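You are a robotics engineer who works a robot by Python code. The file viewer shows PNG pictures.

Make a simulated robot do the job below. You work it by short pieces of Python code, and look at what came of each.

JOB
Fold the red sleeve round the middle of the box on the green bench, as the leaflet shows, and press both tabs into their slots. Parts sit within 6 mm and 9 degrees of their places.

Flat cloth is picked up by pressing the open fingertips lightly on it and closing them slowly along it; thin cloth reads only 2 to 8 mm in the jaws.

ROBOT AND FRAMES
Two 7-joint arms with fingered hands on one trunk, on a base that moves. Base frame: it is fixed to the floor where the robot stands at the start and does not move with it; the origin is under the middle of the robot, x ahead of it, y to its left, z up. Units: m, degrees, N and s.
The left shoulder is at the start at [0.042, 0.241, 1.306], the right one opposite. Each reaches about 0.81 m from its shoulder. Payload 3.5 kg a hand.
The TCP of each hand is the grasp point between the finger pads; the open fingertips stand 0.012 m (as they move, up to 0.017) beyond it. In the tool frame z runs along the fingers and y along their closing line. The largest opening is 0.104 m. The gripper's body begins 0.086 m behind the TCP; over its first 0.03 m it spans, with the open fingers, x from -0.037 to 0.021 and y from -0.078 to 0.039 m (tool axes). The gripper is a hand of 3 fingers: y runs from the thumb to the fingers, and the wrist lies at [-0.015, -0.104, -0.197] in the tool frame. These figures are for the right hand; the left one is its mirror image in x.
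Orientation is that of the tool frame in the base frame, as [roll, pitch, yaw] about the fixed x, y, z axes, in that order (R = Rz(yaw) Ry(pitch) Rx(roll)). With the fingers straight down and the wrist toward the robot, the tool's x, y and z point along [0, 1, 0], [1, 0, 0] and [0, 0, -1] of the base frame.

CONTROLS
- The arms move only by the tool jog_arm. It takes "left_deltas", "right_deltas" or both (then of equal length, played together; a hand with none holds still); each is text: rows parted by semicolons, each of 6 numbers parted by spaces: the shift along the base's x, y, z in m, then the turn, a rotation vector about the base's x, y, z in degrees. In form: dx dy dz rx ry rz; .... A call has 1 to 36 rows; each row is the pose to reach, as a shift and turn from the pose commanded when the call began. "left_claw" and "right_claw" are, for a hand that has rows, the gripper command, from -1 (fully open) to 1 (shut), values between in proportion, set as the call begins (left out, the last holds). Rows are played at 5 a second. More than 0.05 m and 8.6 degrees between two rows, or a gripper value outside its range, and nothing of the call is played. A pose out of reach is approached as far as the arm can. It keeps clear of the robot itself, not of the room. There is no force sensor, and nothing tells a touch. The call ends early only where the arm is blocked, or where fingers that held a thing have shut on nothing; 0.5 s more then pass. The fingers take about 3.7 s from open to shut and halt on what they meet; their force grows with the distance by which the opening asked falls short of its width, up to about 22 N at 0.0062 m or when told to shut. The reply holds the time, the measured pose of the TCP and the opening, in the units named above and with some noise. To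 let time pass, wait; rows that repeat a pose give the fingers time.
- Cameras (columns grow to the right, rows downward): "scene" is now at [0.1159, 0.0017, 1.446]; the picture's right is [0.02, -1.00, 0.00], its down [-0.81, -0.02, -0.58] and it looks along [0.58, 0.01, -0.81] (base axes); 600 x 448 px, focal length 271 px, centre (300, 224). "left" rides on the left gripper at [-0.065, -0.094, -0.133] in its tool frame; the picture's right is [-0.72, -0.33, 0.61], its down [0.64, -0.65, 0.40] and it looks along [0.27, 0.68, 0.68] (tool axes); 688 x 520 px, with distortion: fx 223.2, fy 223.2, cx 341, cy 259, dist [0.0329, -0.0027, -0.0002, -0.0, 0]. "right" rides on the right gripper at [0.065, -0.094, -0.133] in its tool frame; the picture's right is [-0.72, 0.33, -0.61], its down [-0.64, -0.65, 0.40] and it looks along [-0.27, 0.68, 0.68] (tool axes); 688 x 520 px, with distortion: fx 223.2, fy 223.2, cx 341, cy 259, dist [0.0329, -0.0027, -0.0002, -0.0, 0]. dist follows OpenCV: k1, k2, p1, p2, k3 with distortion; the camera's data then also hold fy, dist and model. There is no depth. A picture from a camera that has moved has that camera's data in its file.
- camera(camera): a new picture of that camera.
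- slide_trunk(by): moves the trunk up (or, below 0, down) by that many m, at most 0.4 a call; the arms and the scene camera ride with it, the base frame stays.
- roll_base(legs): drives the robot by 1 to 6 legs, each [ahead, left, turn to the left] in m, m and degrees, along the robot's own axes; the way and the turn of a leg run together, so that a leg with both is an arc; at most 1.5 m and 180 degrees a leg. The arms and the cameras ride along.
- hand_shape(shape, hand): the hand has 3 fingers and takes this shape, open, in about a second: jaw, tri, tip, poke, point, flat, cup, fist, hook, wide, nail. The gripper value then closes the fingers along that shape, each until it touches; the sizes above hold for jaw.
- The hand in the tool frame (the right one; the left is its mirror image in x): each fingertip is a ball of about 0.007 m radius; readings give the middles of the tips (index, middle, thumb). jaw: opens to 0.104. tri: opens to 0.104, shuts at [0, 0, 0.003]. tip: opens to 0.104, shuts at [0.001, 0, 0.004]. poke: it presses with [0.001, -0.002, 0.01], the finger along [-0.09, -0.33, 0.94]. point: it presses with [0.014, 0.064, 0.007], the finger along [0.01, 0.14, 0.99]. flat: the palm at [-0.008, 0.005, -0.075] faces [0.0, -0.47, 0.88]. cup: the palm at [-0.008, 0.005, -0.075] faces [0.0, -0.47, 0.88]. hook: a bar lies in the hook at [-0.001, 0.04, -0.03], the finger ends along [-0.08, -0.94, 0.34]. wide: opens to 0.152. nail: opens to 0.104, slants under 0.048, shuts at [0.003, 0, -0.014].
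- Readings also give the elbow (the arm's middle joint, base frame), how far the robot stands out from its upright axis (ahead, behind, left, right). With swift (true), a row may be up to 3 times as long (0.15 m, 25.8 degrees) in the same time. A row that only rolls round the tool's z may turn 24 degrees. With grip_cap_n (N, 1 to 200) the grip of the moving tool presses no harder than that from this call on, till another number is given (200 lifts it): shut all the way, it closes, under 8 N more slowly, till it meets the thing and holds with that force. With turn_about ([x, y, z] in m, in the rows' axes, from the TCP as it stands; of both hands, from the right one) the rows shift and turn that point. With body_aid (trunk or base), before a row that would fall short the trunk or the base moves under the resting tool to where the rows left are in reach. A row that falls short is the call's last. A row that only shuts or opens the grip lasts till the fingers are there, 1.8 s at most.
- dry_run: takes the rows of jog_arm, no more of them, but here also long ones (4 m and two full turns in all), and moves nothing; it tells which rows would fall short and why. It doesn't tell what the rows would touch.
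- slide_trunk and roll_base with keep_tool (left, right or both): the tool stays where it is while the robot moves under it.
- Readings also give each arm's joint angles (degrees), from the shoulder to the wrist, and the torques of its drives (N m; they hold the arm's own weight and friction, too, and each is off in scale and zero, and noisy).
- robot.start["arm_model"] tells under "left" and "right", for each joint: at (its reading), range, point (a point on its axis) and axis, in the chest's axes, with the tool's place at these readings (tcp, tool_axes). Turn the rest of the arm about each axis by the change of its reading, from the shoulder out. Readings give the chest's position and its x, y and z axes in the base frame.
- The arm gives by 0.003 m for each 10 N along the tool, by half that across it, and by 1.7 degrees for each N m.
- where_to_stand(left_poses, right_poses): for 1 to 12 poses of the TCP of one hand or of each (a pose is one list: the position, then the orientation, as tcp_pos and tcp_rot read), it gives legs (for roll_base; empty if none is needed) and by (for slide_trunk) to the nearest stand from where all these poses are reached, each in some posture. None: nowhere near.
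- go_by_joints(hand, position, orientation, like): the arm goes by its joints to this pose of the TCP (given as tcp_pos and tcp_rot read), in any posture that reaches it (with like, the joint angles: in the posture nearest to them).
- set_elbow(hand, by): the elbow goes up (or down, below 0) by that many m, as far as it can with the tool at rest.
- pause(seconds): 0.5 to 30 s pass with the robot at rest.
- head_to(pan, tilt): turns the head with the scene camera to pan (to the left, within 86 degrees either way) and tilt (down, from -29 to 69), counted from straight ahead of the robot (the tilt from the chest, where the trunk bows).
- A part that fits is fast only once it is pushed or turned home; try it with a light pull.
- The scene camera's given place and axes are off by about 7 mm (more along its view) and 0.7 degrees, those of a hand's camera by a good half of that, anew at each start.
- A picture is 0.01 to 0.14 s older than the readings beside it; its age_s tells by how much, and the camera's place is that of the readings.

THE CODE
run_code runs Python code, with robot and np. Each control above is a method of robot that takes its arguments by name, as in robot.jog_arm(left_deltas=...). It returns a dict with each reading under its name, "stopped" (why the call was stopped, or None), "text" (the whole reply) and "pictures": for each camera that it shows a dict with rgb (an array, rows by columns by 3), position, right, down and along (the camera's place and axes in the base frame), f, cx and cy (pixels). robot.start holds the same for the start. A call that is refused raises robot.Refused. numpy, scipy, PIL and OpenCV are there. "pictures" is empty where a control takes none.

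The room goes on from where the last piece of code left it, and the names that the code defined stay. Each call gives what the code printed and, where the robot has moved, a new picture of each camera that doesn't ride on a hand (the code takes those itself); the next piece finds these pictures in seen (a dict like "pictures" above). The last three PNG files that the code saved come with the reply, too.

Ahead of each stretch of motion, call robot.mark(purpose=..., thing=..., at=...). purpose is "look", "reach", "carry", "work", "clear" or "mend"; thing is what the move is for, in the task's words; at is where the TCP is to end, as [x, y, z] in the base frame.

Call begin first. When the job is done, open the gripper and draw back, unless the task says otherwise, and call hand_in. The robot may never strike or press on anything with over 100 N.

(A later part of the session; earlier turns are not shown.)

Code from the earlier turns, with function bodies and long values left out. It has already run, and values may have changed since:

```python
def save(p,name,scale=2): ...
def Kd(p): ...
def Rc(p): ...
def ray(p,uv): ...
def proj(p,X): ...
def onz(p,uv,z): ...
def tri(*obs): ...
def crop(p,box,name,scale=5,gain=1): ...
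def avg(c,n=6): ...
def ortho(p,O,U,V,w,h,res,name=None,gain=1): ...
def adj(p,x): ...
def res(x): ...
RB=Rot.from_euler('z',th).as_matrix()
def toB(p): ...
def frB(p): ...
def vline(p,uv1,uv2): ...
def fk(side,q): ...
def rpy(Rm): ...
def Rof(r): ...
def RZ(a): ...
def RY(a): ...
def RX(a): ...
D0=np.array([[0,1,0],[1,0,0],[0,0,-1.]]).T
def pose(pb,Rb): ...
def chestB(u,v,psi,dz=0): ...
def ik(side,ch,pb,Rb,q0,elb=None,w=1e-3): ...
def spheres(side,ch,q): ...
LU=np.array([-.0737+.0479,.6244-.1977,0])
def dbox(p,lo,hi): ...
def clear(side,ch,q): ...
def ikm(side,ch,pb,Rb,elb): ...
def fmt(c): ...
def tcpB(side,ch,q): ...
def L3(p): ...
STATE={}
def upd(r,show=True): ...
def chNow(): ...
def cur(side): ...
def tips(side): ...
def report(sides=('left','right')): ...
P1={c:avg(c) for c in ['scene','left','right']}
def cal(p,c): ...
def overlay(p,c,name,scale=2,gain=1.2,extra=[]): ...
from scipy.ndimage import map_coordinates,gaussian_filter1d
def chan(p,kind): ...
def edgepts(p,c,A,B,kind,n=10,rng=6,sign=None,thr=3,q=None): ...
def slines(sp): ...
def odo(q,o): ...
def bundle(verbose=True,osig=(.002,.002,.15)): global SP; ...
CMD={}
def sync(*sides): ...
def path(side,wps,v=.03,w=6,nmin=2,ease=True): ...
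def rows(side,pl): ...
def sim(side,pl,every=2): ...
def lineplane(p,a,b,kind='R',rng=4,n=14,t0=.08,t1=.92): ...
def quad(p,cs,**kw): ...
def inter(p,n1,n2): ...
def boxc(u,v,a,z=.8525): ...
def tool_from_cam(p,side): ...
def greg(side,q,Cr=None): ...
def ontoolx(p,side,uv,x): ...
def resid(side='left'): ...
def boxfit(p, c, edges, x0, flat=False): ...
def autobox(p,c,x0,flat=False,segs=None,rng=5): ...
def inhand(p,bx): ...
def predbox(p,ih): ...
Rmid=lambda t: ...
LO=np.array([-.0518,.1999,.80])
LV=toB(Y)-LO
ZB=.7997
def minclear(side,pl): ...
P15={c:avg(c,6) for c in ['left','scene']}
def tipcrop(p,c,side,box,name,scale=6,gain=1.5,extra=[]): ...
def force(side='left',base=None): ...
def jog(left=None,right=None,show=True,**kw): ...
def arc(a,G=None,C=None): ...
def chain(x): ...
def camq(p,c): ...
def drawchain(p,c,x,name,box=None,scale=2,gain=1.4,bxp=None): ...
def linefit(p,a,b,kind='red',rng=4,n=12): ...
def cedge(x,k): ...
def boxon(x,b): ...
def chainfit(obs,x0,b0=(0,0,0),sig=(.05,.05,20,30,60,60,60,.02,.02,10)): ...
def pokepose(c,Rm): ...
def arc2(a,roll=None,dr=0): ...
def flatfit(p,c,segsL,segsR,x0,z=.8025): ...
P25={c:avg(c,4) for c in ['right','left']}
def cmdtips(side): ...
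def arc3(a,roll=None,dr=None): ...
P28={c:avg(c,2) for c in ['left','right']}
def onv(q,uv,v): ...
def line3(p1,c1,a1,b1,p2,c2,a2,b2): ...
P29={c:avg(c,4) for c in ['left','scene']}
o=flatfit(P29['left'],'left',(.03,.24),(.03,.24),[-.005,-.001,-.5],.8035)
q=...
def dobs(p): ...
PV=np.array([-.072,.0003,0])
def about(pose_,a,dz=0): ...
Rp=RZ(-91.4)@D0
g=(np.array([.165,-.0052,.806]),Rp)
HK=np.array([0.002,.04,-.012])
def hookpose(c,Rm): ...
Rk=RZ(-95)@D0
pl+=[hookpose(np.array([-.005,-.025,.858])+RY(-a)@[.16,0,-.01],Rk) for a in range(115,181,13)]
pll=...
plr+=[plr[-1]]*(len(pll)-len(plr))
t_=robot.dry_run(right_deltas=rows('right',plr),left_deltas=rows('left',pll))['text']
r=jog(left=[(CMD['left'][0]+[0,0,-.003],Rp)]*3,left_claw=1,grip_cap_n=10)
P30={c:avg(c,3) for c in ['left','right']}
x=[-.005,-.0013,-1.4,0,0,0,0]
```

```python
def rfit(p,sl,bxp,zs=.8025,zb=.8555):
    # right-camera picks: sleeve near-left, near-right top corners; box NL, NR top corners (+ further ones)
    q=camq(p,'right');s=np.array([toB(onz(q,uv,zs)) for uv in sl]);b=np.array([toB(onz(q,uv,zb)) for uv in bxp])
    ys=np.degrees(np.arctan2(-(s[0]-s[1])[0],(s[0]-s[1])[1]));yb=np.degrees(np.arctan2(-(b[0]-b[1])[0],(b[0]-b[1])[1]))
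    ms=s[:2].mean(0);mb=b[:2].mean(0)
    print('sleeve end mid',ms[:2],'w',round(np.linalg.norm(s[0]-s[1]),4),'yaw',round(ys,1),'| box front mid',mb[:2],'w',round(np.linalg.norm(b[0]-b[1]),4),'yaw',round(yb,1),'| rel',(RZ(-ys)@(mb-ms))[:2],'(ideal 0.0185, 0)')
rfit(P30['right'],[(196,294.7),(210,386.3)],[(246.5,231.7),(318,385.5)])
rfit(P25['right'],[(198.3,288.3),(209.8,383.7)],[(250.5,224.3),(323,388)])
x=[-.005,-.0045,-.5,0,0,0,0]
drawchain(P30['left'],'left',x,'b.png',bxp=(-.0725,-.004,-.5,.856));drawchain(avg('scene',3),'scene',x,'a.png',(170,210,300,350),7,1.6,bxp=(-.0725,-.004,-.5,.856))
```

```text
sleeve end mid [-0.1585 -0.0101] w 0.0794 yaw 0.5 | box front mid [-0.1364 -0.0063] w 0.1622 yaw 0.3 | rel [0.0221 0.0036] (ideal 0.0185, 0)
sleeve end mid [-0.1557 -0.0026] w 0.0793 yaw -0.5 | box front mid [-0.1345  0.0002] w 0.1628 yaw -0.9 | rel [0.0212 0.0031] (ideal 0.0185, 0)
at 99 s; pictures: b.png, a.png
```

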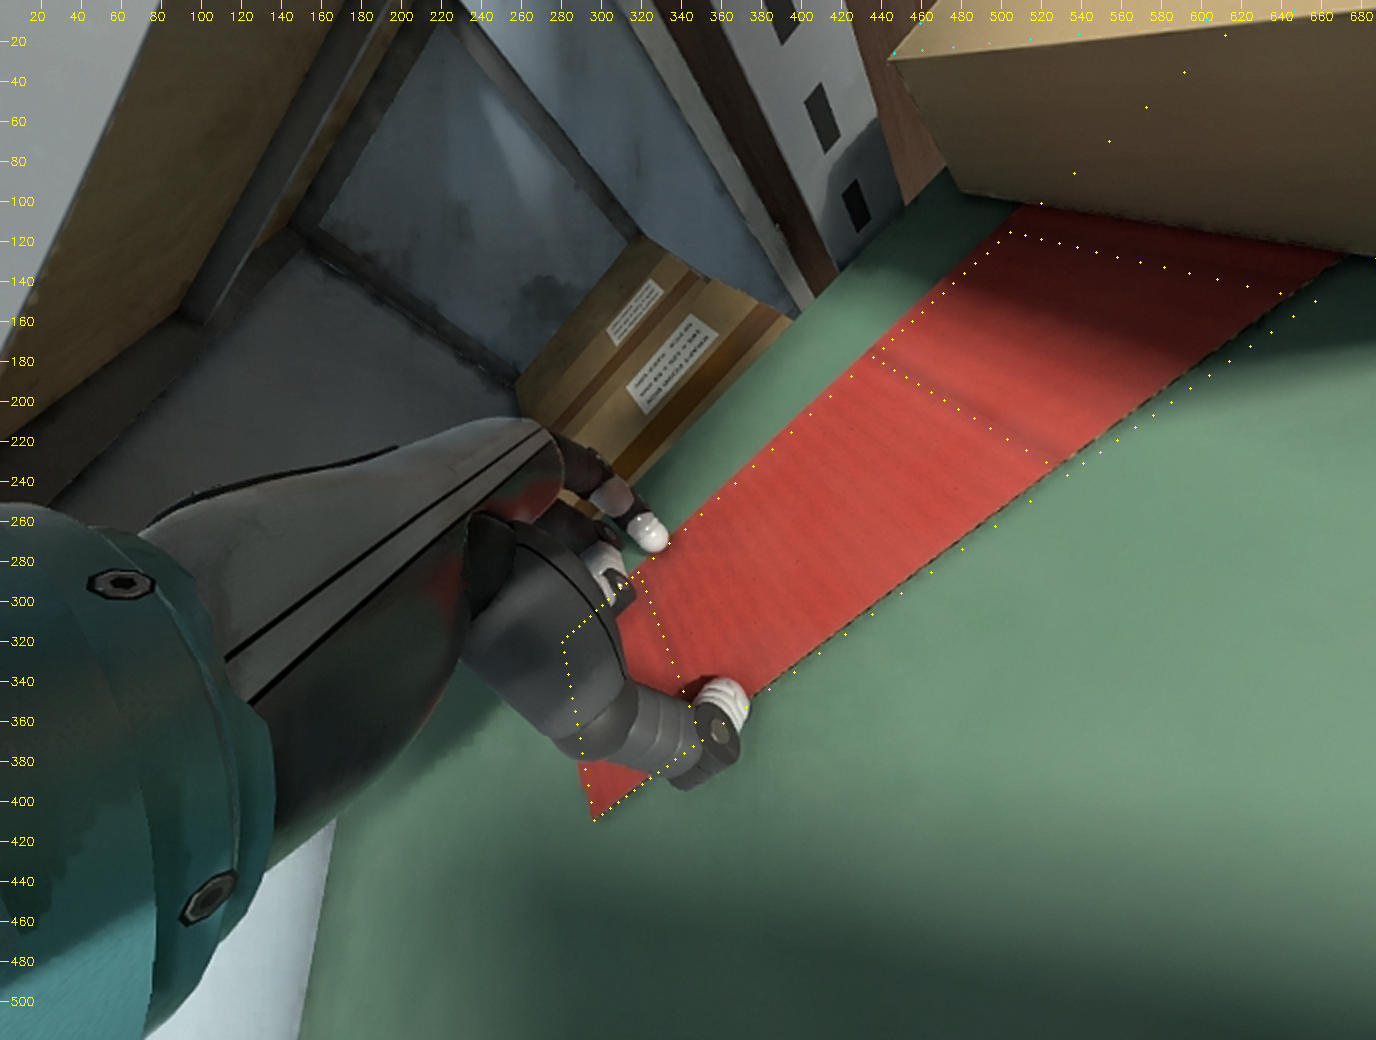

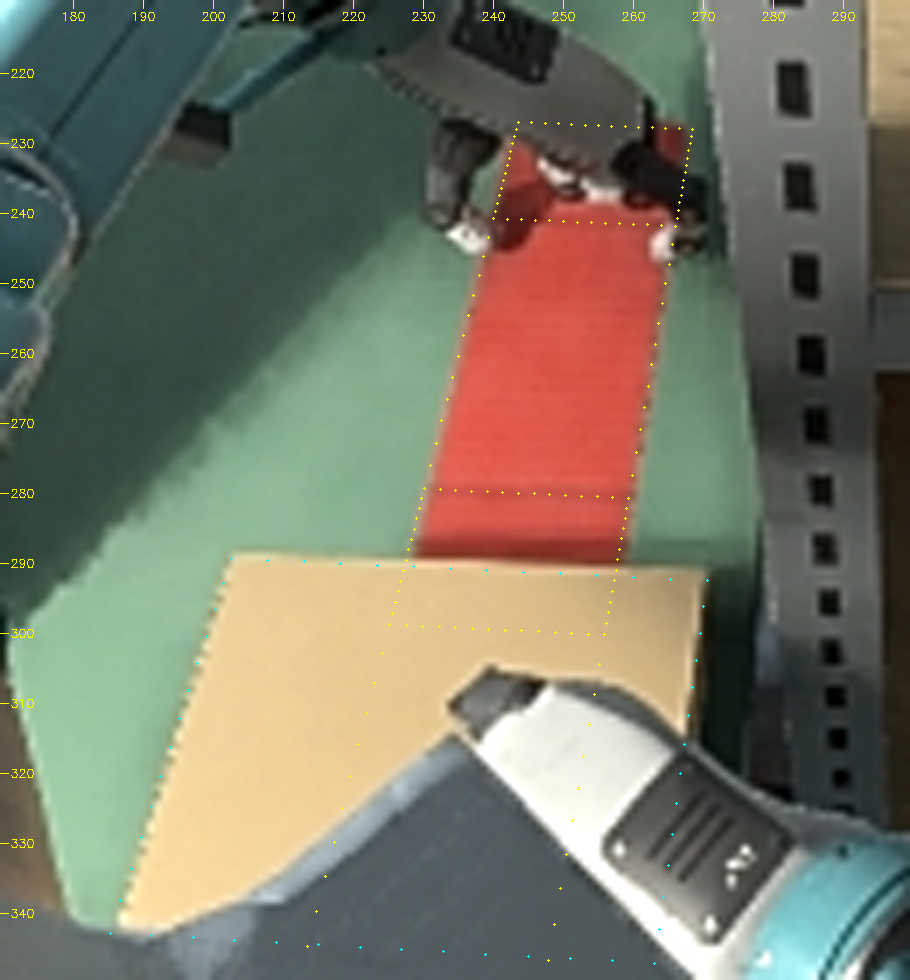

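```python
PV=np.array([-.074,-.006,0]);g=(np.array([.1655,-.006,.806]),Rp)
pl=[about(g,0,.001)]+[about(g,-a,.004) for a in(.6,2,4,6.5,9,11.5,13.7,15.2,16)]
r=jog(left=pl);print(force())
P31={c:avg(c,3) for c in ['left','right']}
x=[-.074+.069*np.cos(np.radians(16)),-.006-.069*np.sin(np.radians(16)),-16,0,0,0,0]
drawchain(P31['left'],'left',x,'b.png',bxp=(-.0725,-.006,-16,.856));drawchain(P31['right'],'right',x,'a.png',(170,200,470,450),4,1.3,bxp=(-.0725,-.006,-16,.856))
```

```text
t 101.0 base [-0.433  -0.1576] -39.6 chest [-0.4178 -0.1706  1.305 ]
left tcp [ 0.1566 -0.0729  0.8095] y [-0.299 -0.954 -0.002] z [-0.001  0.002 -1.   ] w 0.063 
   q [19.7, 33.1, 11.7, 55.4, 64.5, -86.2, -98.7] tau [7.95, 8.49, 2.5, 4.22, 0.44, -0.08, -0.03] 
   elbow [-0.0698  0.0679  1.0747] 0.054 palm/bench tips [[0.1446, -0.1108, 0.8129], [0.1659, -0.0736, 0.869], [0.1684, -0.0353, 0.8127]]
[ 0.2 -0.3  0.1]
at 101 s; pictures: scene, b.png, a.png
```

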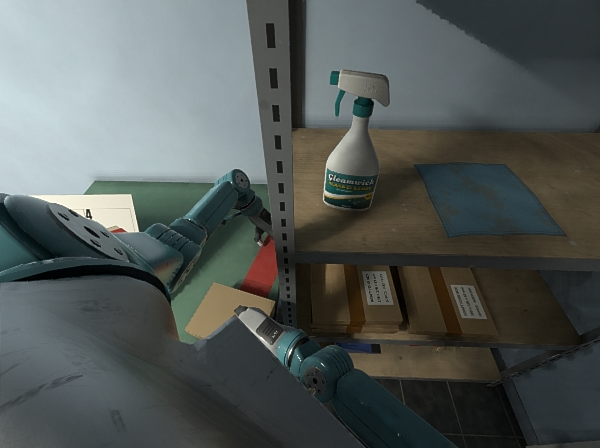

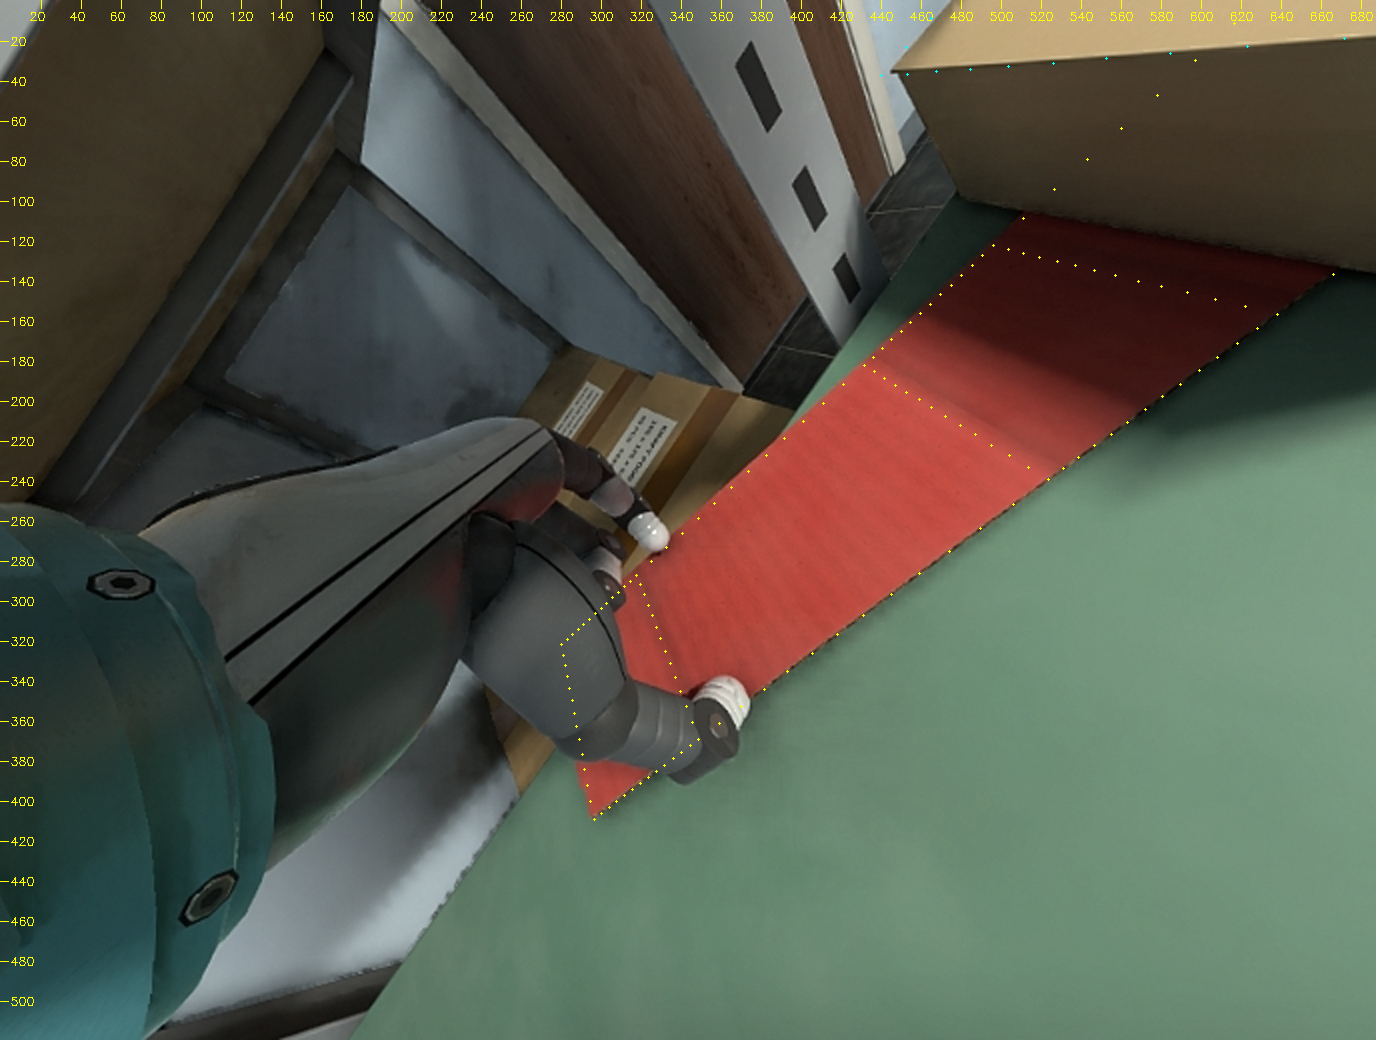

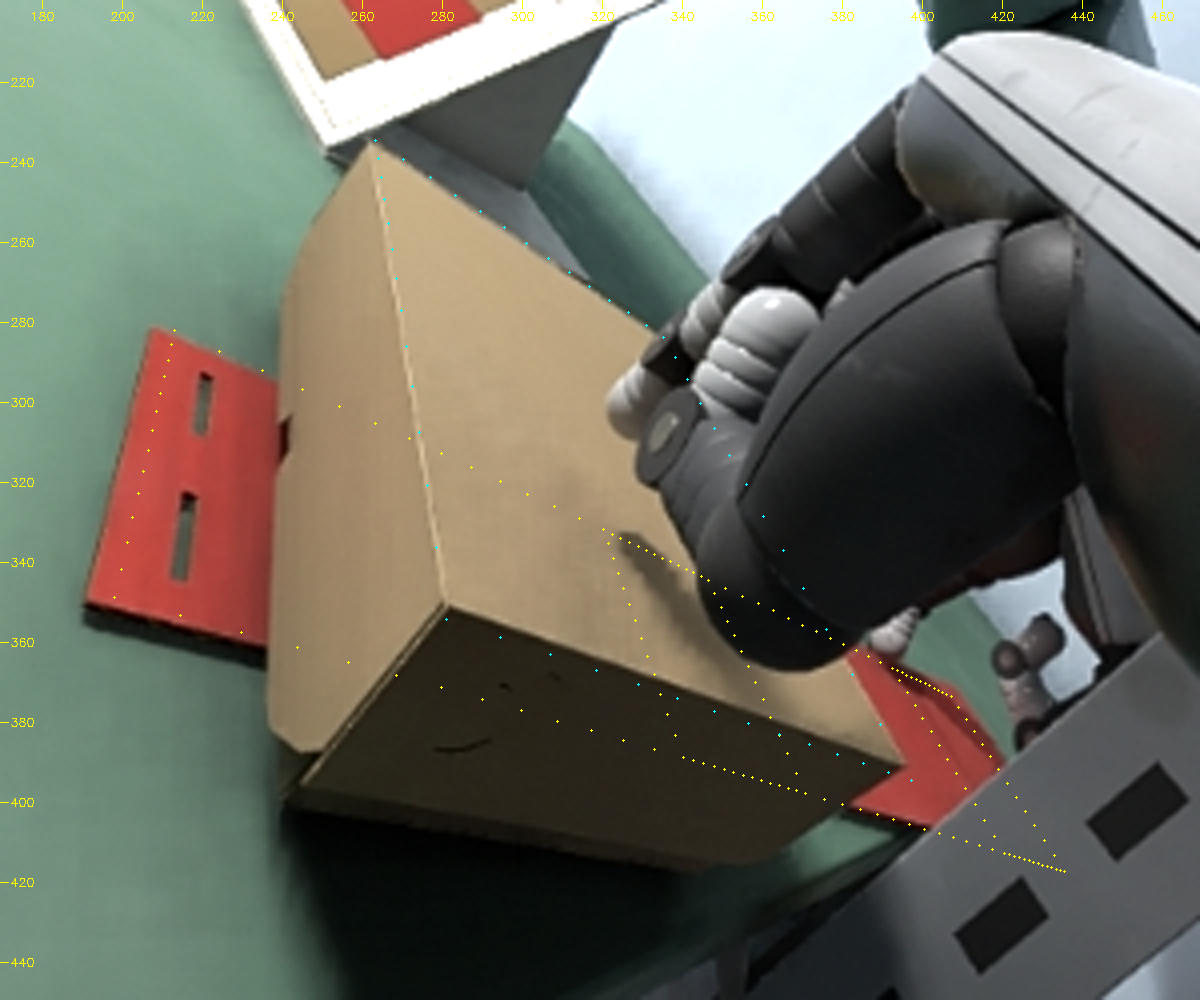

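```python
p0_,R0_=CMD['left']
pl=[(p0_+[0,0,.001],R0_),(p0_+[0,0,.003],R0_)]
CMD_=CMD['left'];CMD['left']=pl[-1]
pl+=path('left',[(p0_+[0,0,.012],None),([.172,-.088,.83],RZ(-100)@D0)],v=.01,w=3);CMD['left']=CMD_
print(minclear('left',pl));assert minclear('left',pl)[0]>.03
r=jog(left=pl,left_claw=-.6)
r=upd(robot.hand_shape(shape='hook',hand='left'),False);print(STATE['left_fingertips'],STATE['left_width'])
import time;time.sleep(1)
P32={c:avg(c,4) for c in ['left','scene','right']}
print(cmdtips('left')[0],(cmdtips('left')[0]-CMD['left'][0])@CMD['left'][1])
drawchain(P32['left'],'left',x,'b.png');tipcrop(P32['scene'],'scene','left',(210,170,310,280),'a.png',8,1.8)
```

```text
(np.float64(0.034), 'palm', 'board')
t 103.2 base [-0.433  -0.1576] -39.6 chest [-0.4178 -0.1706  1.305 ]
left tcp [ 0.173  -0.0872  0.8299] y [-0.176 -0.984  0.   ] z [-0. -0. -1.] w 0.0859 
   q [20.6, 32.6, 12.8, 59.1, 63.1, -84.7, -89.7] tau [8.53, 8.49, 1.94, 4.37, 0.45, 0.08, 0.02] 
   elbow [-0.0631  0.0628  1.0725] 0.035 palm/board tips [[0.1645, -0.1352, 0.8255], [0.1826, -0.0859, 0.8775], [0.1821, -0.0396, 0.8276]]
[[-0.0079, 0.0354, -0.0148], [0.0092, 0.0398, -0.0075], [-0.0498, 0.0491, -0.0429]] 0.0402
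[[ 0.1588 -0.1214  0.843 ]
 [ 0.1761 -0.1296  0.836 ]
 [ 0.1164 -0.1276  0.871 ]] [[-0.0071  0.0352 -0.013 ]
 [ 0.0113  0.0403 -0.006 ]
 [-0.0479  0.0486 -0.041 ]]
at 105 s; pictures: scene, b.png, a.png
```

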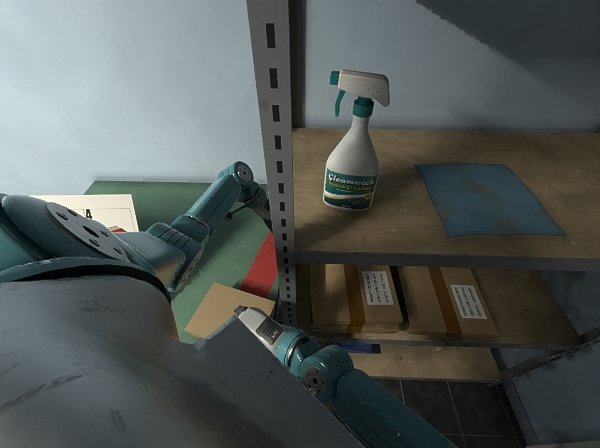

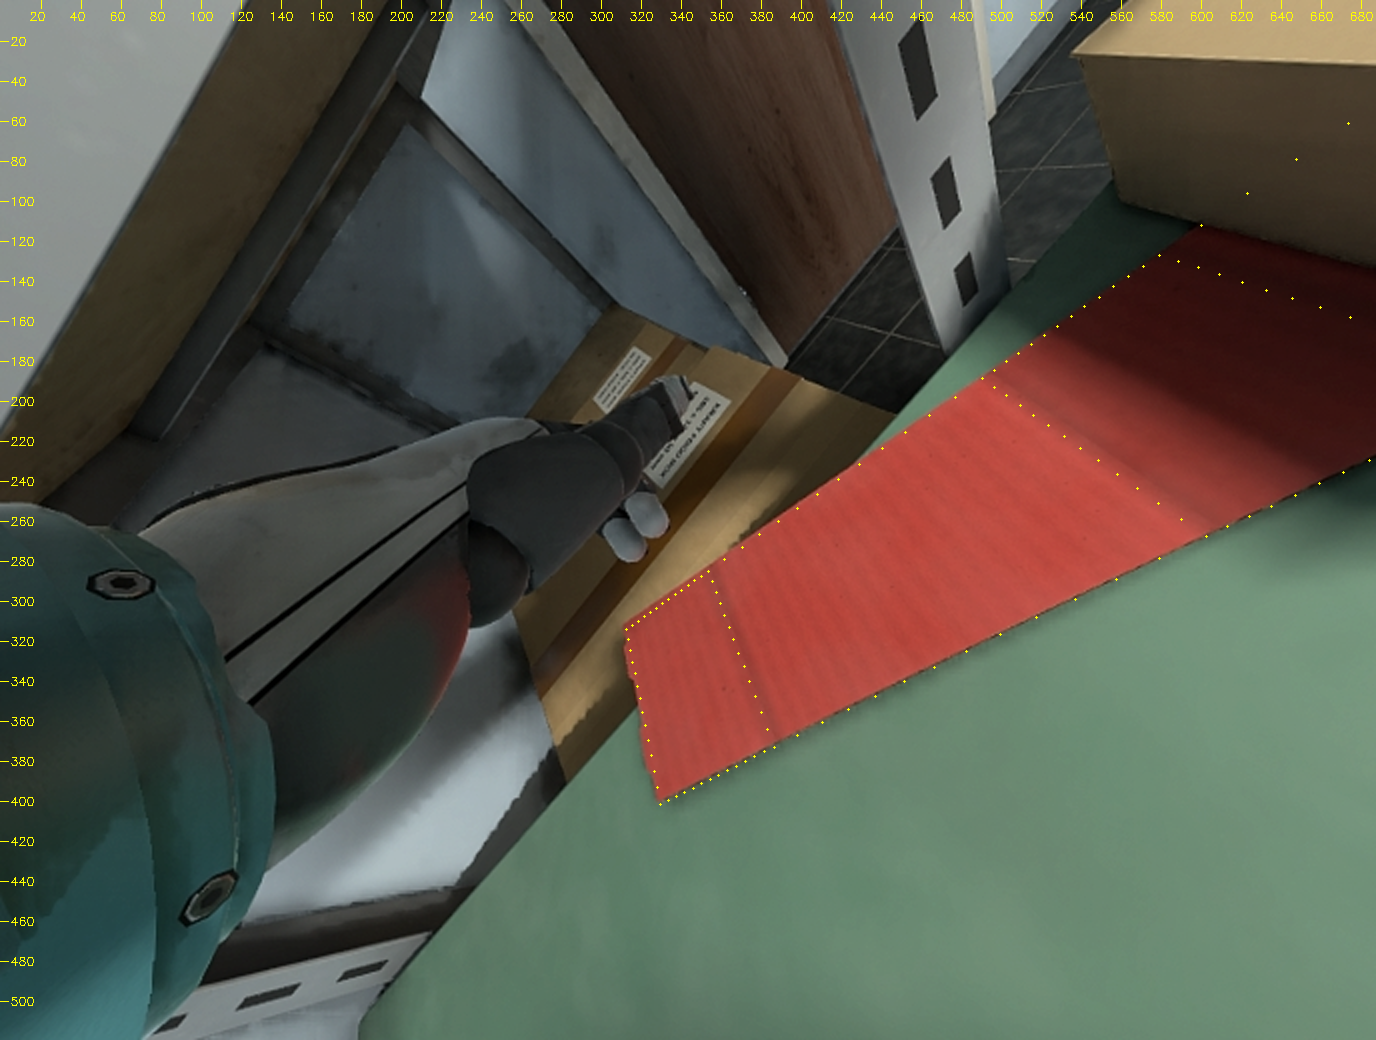

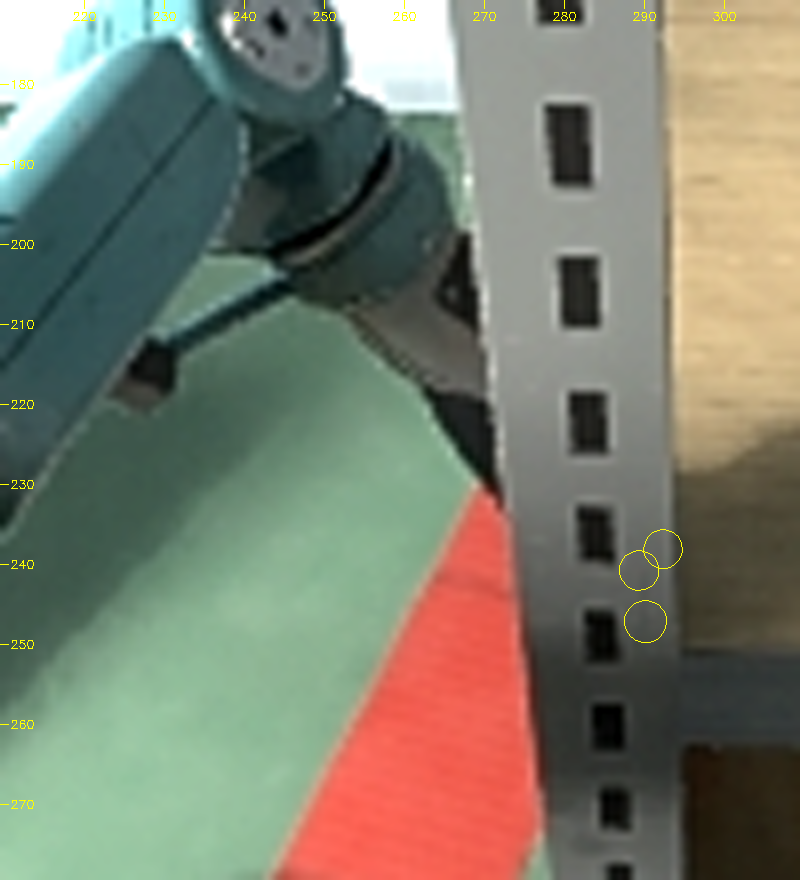

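```python
HK=np.array([-.0076,.0353,-.0142])
def hookpose(c,Rm): return (np.array(c)-Rm@HK,Rm)
o=flatfit(P32['left'],'left',(.03,.24),(.03,.24),x,.8030);print(o)
q=camq(P32['left'],'left');ER=toB(onz(q,(311.3,312.5),.803));EL=toB(onz(q,(329.3,400.7),.803));print(ER,EL)
ya=np.degrees(np.arctan((o['L'][0]+o['R'][0])/2));Ys=RZ(ya);print(ya)
def onc(s,t,z): return np.array([*(ER+Ys@[s,t,0])[:2],z])
Rk=RZ(-10)@RY(-10)@RZ(-90)@D0
robot.mark(purpose='reach',thing='red sleeve',at=L3(frB(hookpose(onc(-.028,.013,.789),Rk)[0])))
pl=path('left',[hookpose(onc(-.029,-.014,.825),Rk),hookpose(onc(-.028,-.014,.797),Rk),hookpose(onc(-.028,-.008,.788),Rk),hookpose(onc(-.028,.012,.788),Rk)],v=.008,w=2.5)
print(onc(-.028,.012,.788));sim('left',pl,3)
t_=robot.dry_run(left_deltas=rows('left',pl))['text'];assert t_.startswith('every')
r=jog(left=pl);print(force(),STATE['left_fingertips'])
P33={c:avg(c,4) for c in ['left']}
tipcrop(P33['left'],'left','left',(220,160,440,380),'b.png',5,1.5)
```

```text
{'L': array([-0.2912,  0.0146]), 'R': array([-0.3018, -0.0683])}
[ 0.2185 -0.1333  0.803 ] [ 0.2399 -0.055   0.803 ]
-16.515073325605776
[ 0.195  -0.1138  0.788 ]
  0 [ 0.175 -0.09   0.83 ] [ 21.  32.  13.  59.  63. -84. -90.] 0.0 [-0.065  0.066  1.072] 0.033 palm/board
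  3 [ 0.196 -0.102  0.822] [ 23.  31.  12.  56.  62. -79. -94.] 0.0 [-0.061  0.055  1.072] 0.034 palm/board
  6 [ 0.203 -0.106  0.808] [ 22.  30.  13.  55.  61. -74. -98.] 0.0 [-0.066  0.052  1.068] 0.038 w7/board
  9 [ 0.204 -0.106  0.784] [  25.   29.   12.   47.   61.  -71. -104.] 0.0 [-0.059  0.041  1.071] 0.035 palm/bench
  12 [ 0.208 -0.09   0.775] [  27.   30.   13.   41.   63.  -70. -108.] 0.0 [-0.051  0.041  1.078] 0.021 palm/bench
  14 [ 0.211 -0.081  0.775] [  27.   31.   13.   39.   63.  -70. -110.] 0.0 [-0.047  0.043  1.082] 0.020 palm/bench
every row is in reach
left fingertips at the last pose, as now bent (base frame): [[0.789, -0.134, 0.787], [0.808, -0.136, 0.783], [0.747, -0.156, 0.808]]
t 108.3 base [-0.433  -0.1576] -39.6 chest [-0.4177 -0.1706  1.305 ]
left tcp [ 0.2118 -0.0821  0.7733] y [-0.177 -0.984 -0.003] z [ 0.166 -0.026 -0.986] w 0.0399 
   q [28.0, 31.1, 12.4, 37.1, 63.1, -70.2, -110.8] tau [9.51, 8.6, 1.68, 4.44, 0.62, -0.17, 0.03] 
   elbow [-0.0435  0.0427  1.0844] 0.017 palm/bench tips [[0.1958, -0.1126, 0.7879], [0.2125, -0.12, 0.7845], [0.1493, -0.1202, 0.8064]]
[ 1.  -0.7 -1.9] [[-0.0077, 0.0328, -0.0162], [0.0092, 0.0371, -0.0099], [-0.0484, 0.0484, -0.042]]
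at 108 s; pictures: scene, b.png
```

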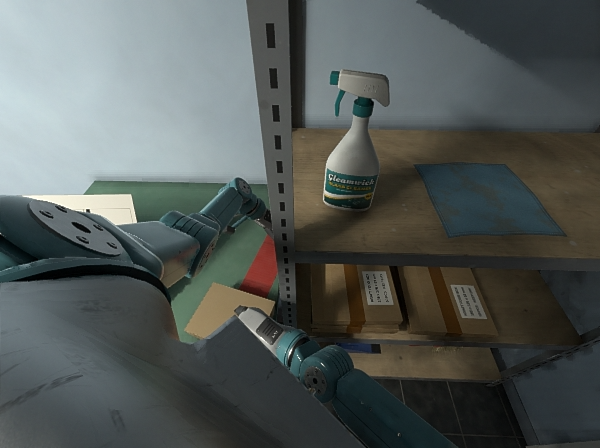

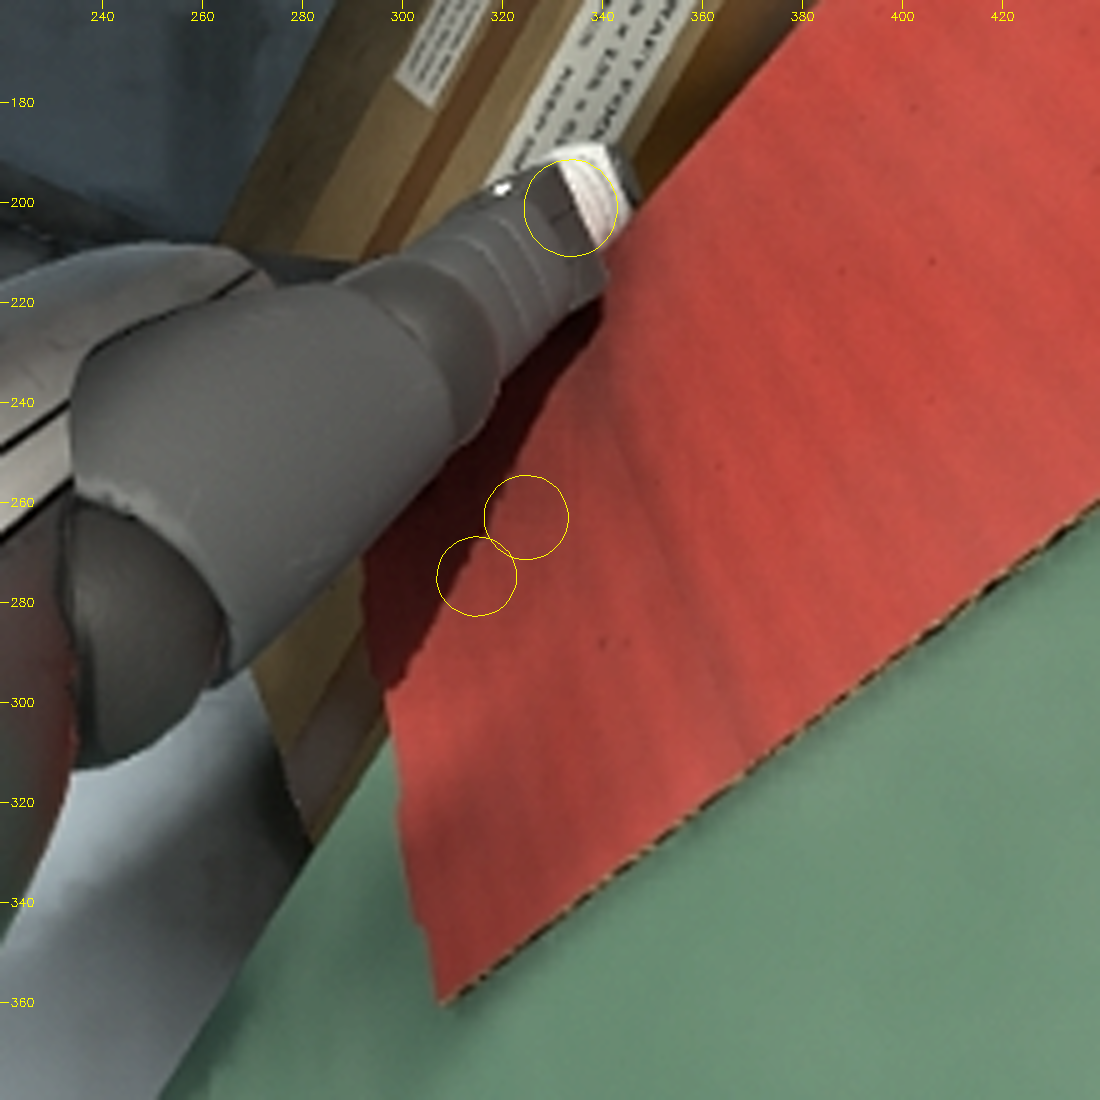

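```python
HK=np.array([-.0077,.034,-.0152])
C1s=ER+Ys@[-.247,.04,0];C1s[2]=.8015
PV=C1s+Ys@[-.074,0,0];PV[2]=0;print(C1s,PV)
def hookarc(a,c1,yaw,t=-.0255,rad=.219,dr=None):
    if dr is None: dr=min(.0035,.0055*np.radians(a)**2)
    return c1+RZ(yaw)@(RY(-a)@[rad-dr,0,-.009]+[0,t,0])
robot.mark(purpose='work',thing='red sleeve',at=L3(frB([0,.005,1.0])))
pl=[]
for a,k in((0,.1),(1.5,.3),(4,.55),(7,.8),(9.5,.95),(11,1)):
    pl.append(hookpose(hookarc(a,C1s,ya),RZ(-10-2*k)@RY(-10*(1-k))@RZ(-90)@D0))
for k in(.04,.13,.26,.41,.57,.72,.85,.95,1):
    d_=-ya*k;c1=PV+RZ(d_)@(C1s-PV)
    pl.append(hookpose(hookarc(11.3,c1,ya+d_),RZ(-12*(1-k))@RZ(-90)@D0))
sim('left',pl,3)
t_=robot.dry_run(left_deltas=rows('left',pl))['text'];assert t_.startswith('every')
r=jog(left=pl);print(force(),STATE['left_fingertips'])
P34={c:avg(c,3) for c in ['left','right','scene']}
x=[c1[0],c1[1],0,1,8,3,0];print(x)
bxp=(c1[0]-.066,c1[1]+.002,0,.856)
drawchain(P34['left'],'left',x,'b.png',bxp=bxp);drawchain(P34['right'],'right',x,'a.png',(170,200,470,450),4,1.3,bxp=bxp);drawchain(P34['scene'],'scene',x,'c.png',(170,180,300,350),6,1.6,bxp=bxp)
```

```text
[-0.007  -0.0247  0.8015] [-0.0779 -0.0037  0.    ]
  0 [ 0.212 -0.08   0.779] [  29.   32.   12.   37.   63.  -71. -110.] 0.0 [-0.042  0.042  1.086] 0.024 palm/bench
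  3 [ 0.21  -0.08   0.804] [  36.   34.    9.   31.   61.  -79. -107.] 0.0 [-0.019  0.034  1.108] 0.050 palm/bench
  6 [ 0.209 -0.076  0.82 ] [  35.   35.    9.   35.   61.  -82. -103.] 0.0 [-0.02   0.039  1.109] 0.049 palm/board
  9 [ 0.216 -0.045  0.82 ] [  33.   37.   11.   33.   63.  -81. -103.] 0.0 [-0.02   0.054  1.112] 0.066 palm/bench
  12 [ 0.22  -0.008  0.82 ] [  30.   40.   15.   33.   64.  -80. -102.] 0.0 [-0.023  0.073  1.114] 0.066 palm/bench
  14 [0.22  0.005 0.82 ] [  29.   41.   16.   33.   65.  -80. -102.] 0.0 [-0.026  0.08   1.114] 0.064 fore/leaf
every row is in reach
left fingertips at the last pose, as now bent (base frame): [[0.777, -0.048, 0.835], [0.795, -0.046, 0.829], [0.744, -0.077, 0.86]]
t 111.7 base [-0.433  -0.1576] -39.6 chest [-0.4177 -0.1705  1.305 ]
left tcp [0.2218 0.0057 0.8184] y [ 0.002 -1.     0.005] z [ 0.    -0.005 -1.   ] w 0.0399 
   q [30.2, 40.9, 15.8, 30.8, 65.0, -79.8, -103.0] tau [9.09, 10.08, 1.51, 4.49, 0.56, -0.15, 0.02] 
   elbow [-0.0228  0.0758  1.1156] 0.063 palm/bench tips [[0.2142, -0.0271, 0.8348], [0.2311, -0.0314, 0.8285], [0.1722, -0.0433, 0.8594]]
[ 0.2  0.4 -0.8] [[-0.0077, 0.0328, -0.0162], [0.0092, 0.0371, -0.0099], [-0.0497, 0.0491, -0.0407]]
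[np.float64(-0.003928018432928518), np.float64(-0.0036664961116067447), 0, 1, 8, 3, 0]
at 112 s; pictures: scene, b.png, a.png, c.png
```

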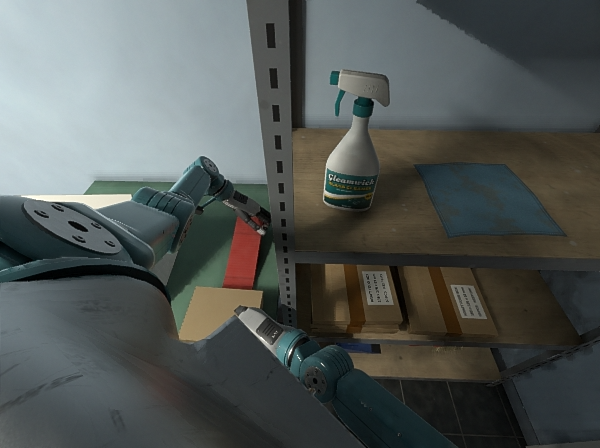

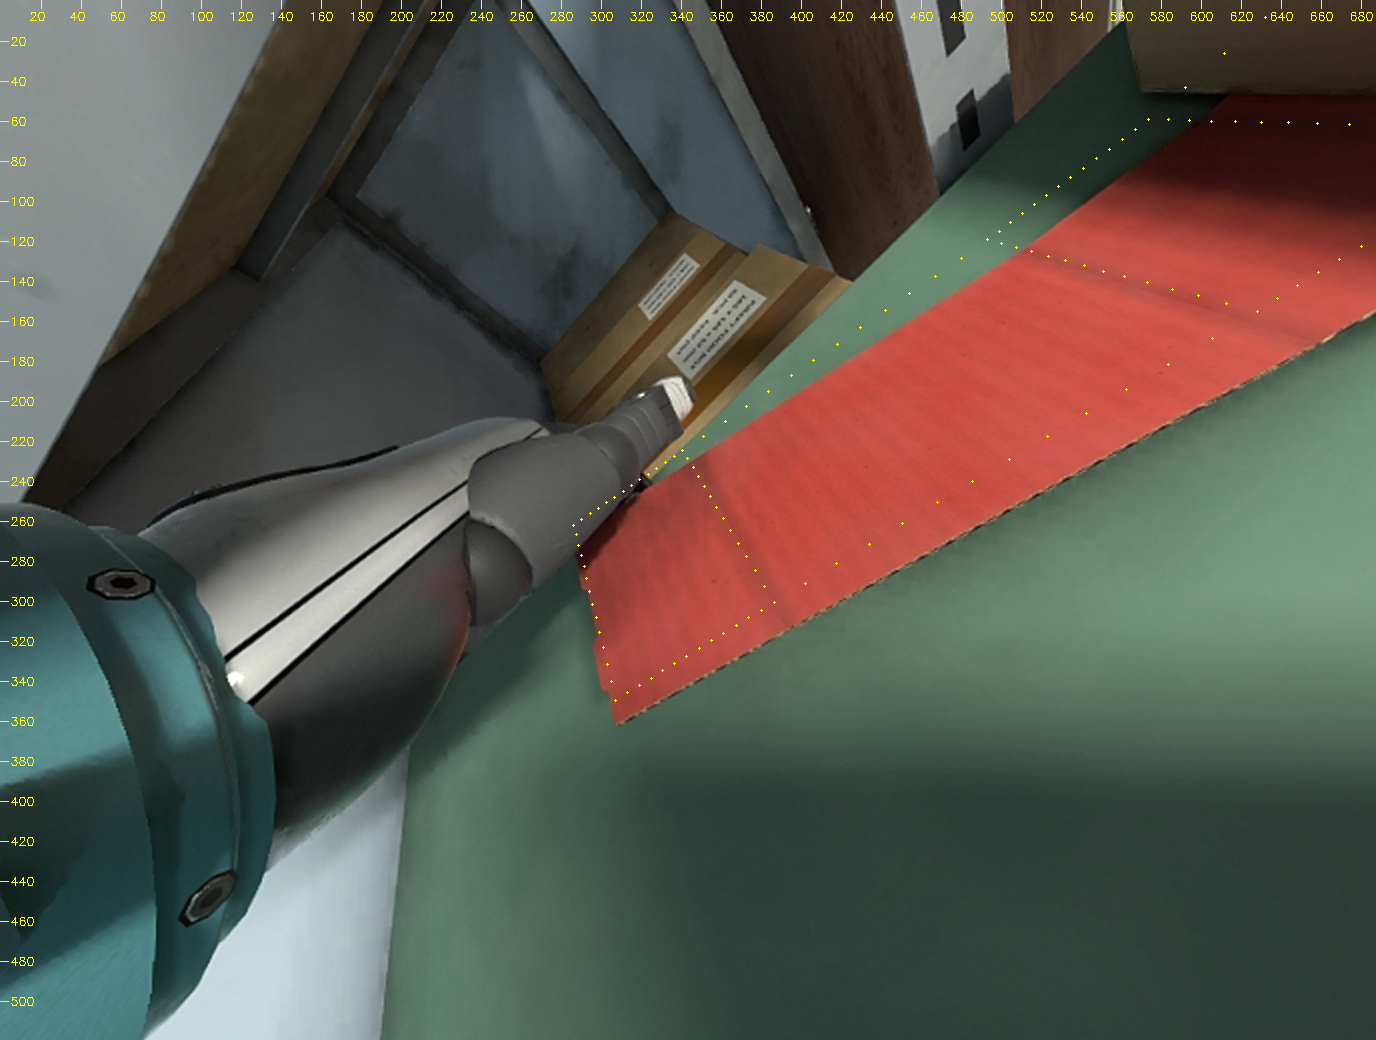

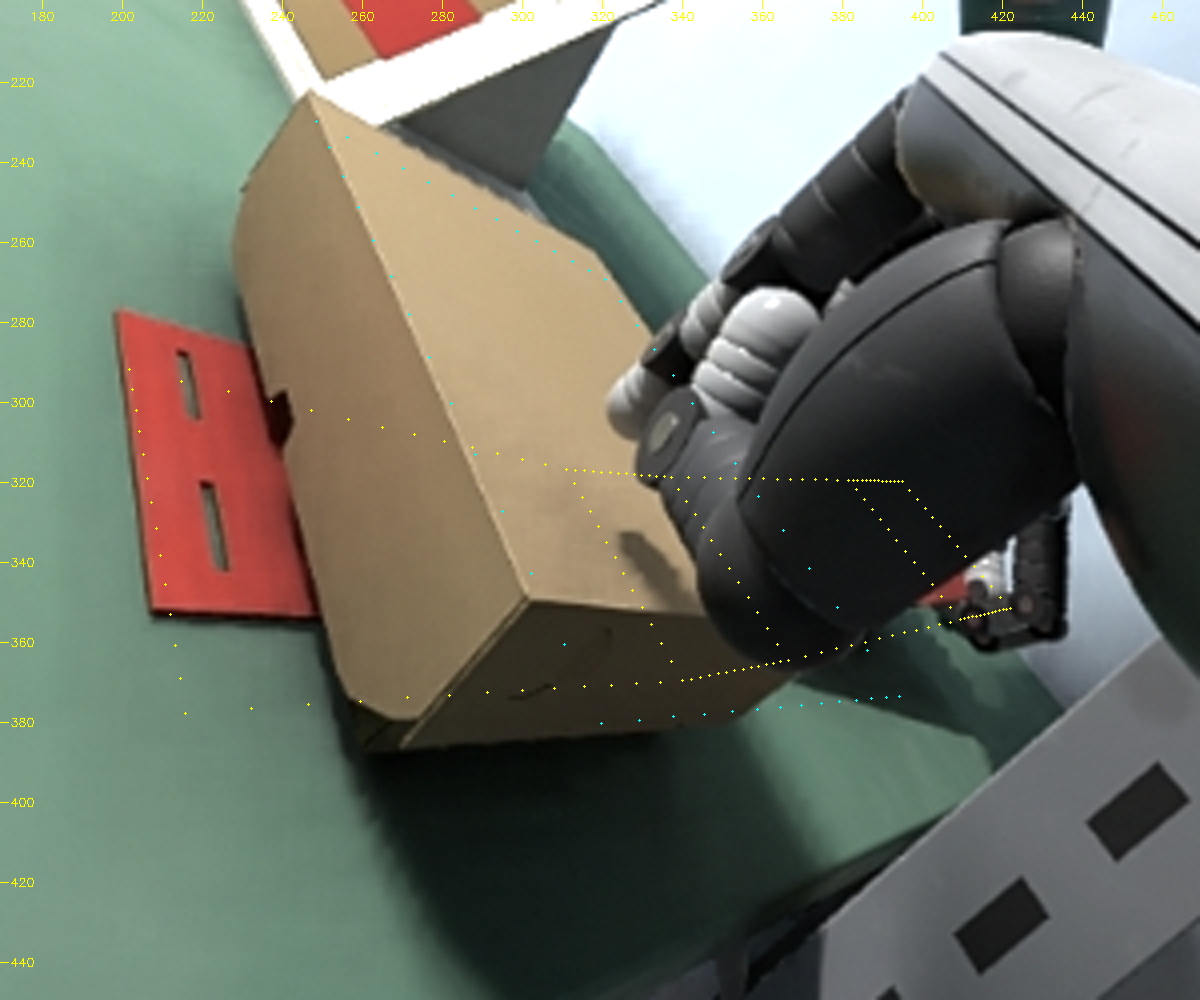

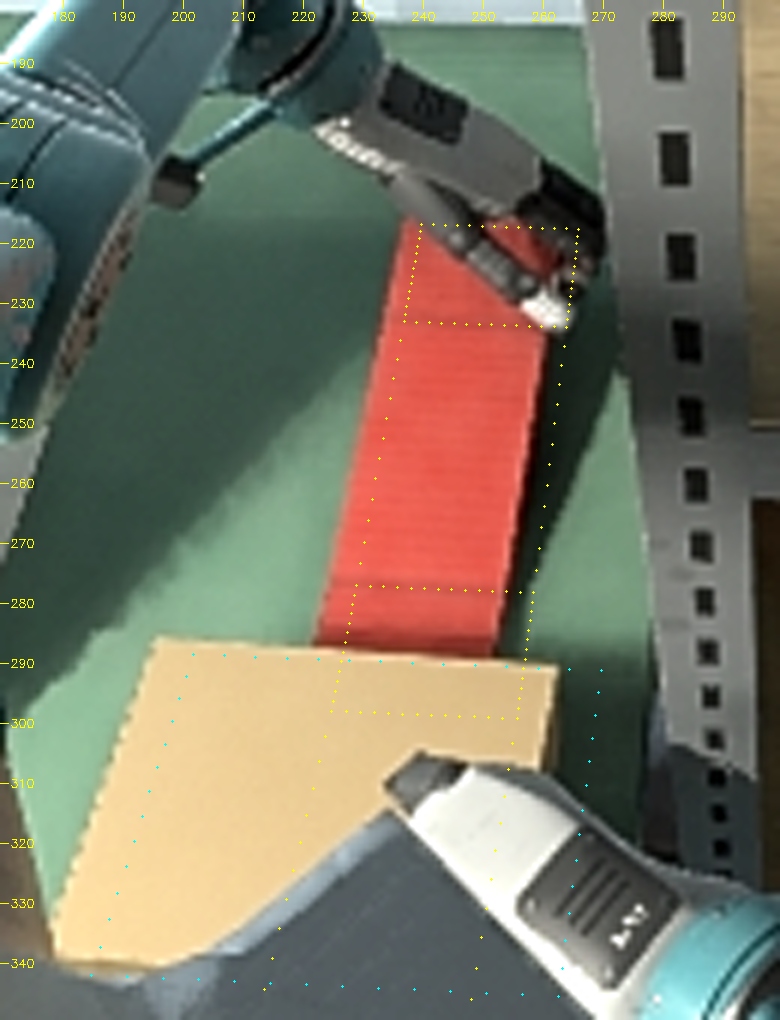

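```python
l_,s_,r_=P34['left'],P34['scene'],P34['right']
obs=[(l_,'left','L3',(400,309),(660,172),'red',3),(l_,'left','L4',(311,360),(392,313),'red',3),(l_,'left','R3',(356,226),(508,129),'red',3),(l_,'left','R2',(516,123),(594,66),'red',3),
(l_,'left','E2',(512,126),(664,169),'red',0),(l_,'left','E3',(352,228),(395,311),'red',0),(l_,'left','L2',(668,167),(686,156),'red',3),
(s_,'scene','L3',(233.5,236),(223.7,277),'red',2),(s_,'scene','R3',(260.5,237),(253.5,278),'red',2),
(s_,'scene','BF',(196,285.5),(221,287.3),'R',2),(s_,'scene','BF',(253,289.7),(262,290.2),'R',2),(s_,'scene','BL',(195,287),(179,335),'red',2),(s_,'scene','BR',(262,291),(260,305),'R',2),
(r_,'right','S1',(198,277),(207,352),'red',2),(r_,'right','L1',(199,277),(231,285.5),'red',2),(r_,'right','R1',(208,352.5),(247,353.5),'red',2),(r_,'right','BN',(247,222),(301.5,349),'R',1.5),(r_,'right','BR',(302,349),(344,353),'R',2)]
x,b=chainfit(obs,[-.004,.012,-2,1,8,3,0]);print(x,b)
rfit(r_,[(198,276.5),(207,352)],[(247,222),(301.5,349)])
print(cedge(x,'R4'),tips('left'))
```

```text
L3 [-0.3  0.2] L4 [ 0.1 -0.2] R3 [-0.   0.4] R2 [ 0.5 -1. ] E2 [-1.   0.1] E3 [ 2.5 -0.6] L2 [0.3 0.2] L3 [-0.5 -0.6] R3 [-0.1 -0.1] BF [-0.9 -0.8] BF [-1.2 -0.9] BL [-0.2  0. ] BR [0.2 0.2] S1 [-0.3 -0.5] L1 [-0.5 -0.3] R1 [0.2 0.3] BN [-0.5 -1.3] BR [ 0.1 -0.2] 
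[-0.0064  0.011  -1.8112  1.4822  2.3441  9.468  -1.161 ] [ 0.0053  0.0034 -0.0271]
sleeve end mid [-0.1556  0.0148] w 0.0803 yaw -1.7 | box front mid [-0.132   0.0195] w 0.1662 yaw -2.6 | rel [0.0234 0.0054] (ideal 0.0185, 0)
(array([ 0.1795, -0.0349,  0.84  ]), array([ 0.2342, -0.0367,  0.8518])) [[ 0.2142 -0.0271  0.8348]
 [ 0.2311 -0.0314  0.8285]
 [ 0.1722 -0.0433  0.8594]]
at 112 s; pictures: none, as the robot has not moved
```

```python
q=camq(P30['left'],'left');print('top FR',toB(onz(q,(444,29.5),.8555)),'bottom FR',toB(onz(q,(481,95),.803)))
q=camq(r_,'right');print('top NR',toB(onz(q,(301.5,349),.8555)),'bottom NR',toB(onz(q,(260.5,387),.803)),toB(onz(q,(335,384),.804)))
PK=np.array([.0025,.0003,.0025])
for u in(-.06,-.075,-.09):
  for yaw,tl in[(55,36),(48,38),(62,38)]:
    Rr=RZ(yaw)@RY(-tl)@D0
    pl=path('right',[pokepose([u,-.042,.868],Rr),pokepose([u,-.044,.852],Rr)],v=.006,w=2)
    print(u,yaw,tl,fmt(minclear('right',pl)),robot.dry_run(right_deltas=rows('right',pl))['text'][:130].split('\n')[0])
```

```text
top FR [-0.0087 -0.0884  0.8555] bottom FR [-0.0153 -0.0766  0.803 ]
top NR [-0.1358 -0.0635  0.8555] bottom NR [-0.1216 -0.0536  0.803 ] [-0.0283 -0.059   0.804 ]
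-0.06 55 36 0.036 palm/post right hand would fall short: row 8, 9, 10, 11, 12, 13 (row 8: the arm would meet the robot's body; short by 0.003 m and 0.0 degree
-0.06 48 38 0.040 palm/post right hand would fall short: row 8, 9, 10, 11, 12, 13 (row 8: the arm would meet the robot's body; short by 0.004 m and 1.0 degree
-0.06 62 38 0.027 palm/post right hand would fall short: row 7, 8, 9, 10, 11, 12, 13 (row 7: the arm would meet the robot's body; short by 0.005 m and 1.0 deg
-0.075 55 36 0.049 palm/post every row is in reach
-0.075 48 38 0.053 palm/post every row is in reach
-0.075 62 38 0.043 palm/post right hand would fall short: row 7, 8, 9, 10 (row 7: the arm would meet the robot's body; short by 0.003 m and 0.0 degrees; the la
-0.09 55 36 0.062 palm/post every row is in reach
-0.09 48 38 0.067 palm/post right hand would fall short: row 8 (row 8: the arm would meet the robot's body; short by 0.005 m and 0.0 degrees; another posture 
-0.09 62 38 0.059 palm/post every row is in reach
at 112 s; pictures: scene
```

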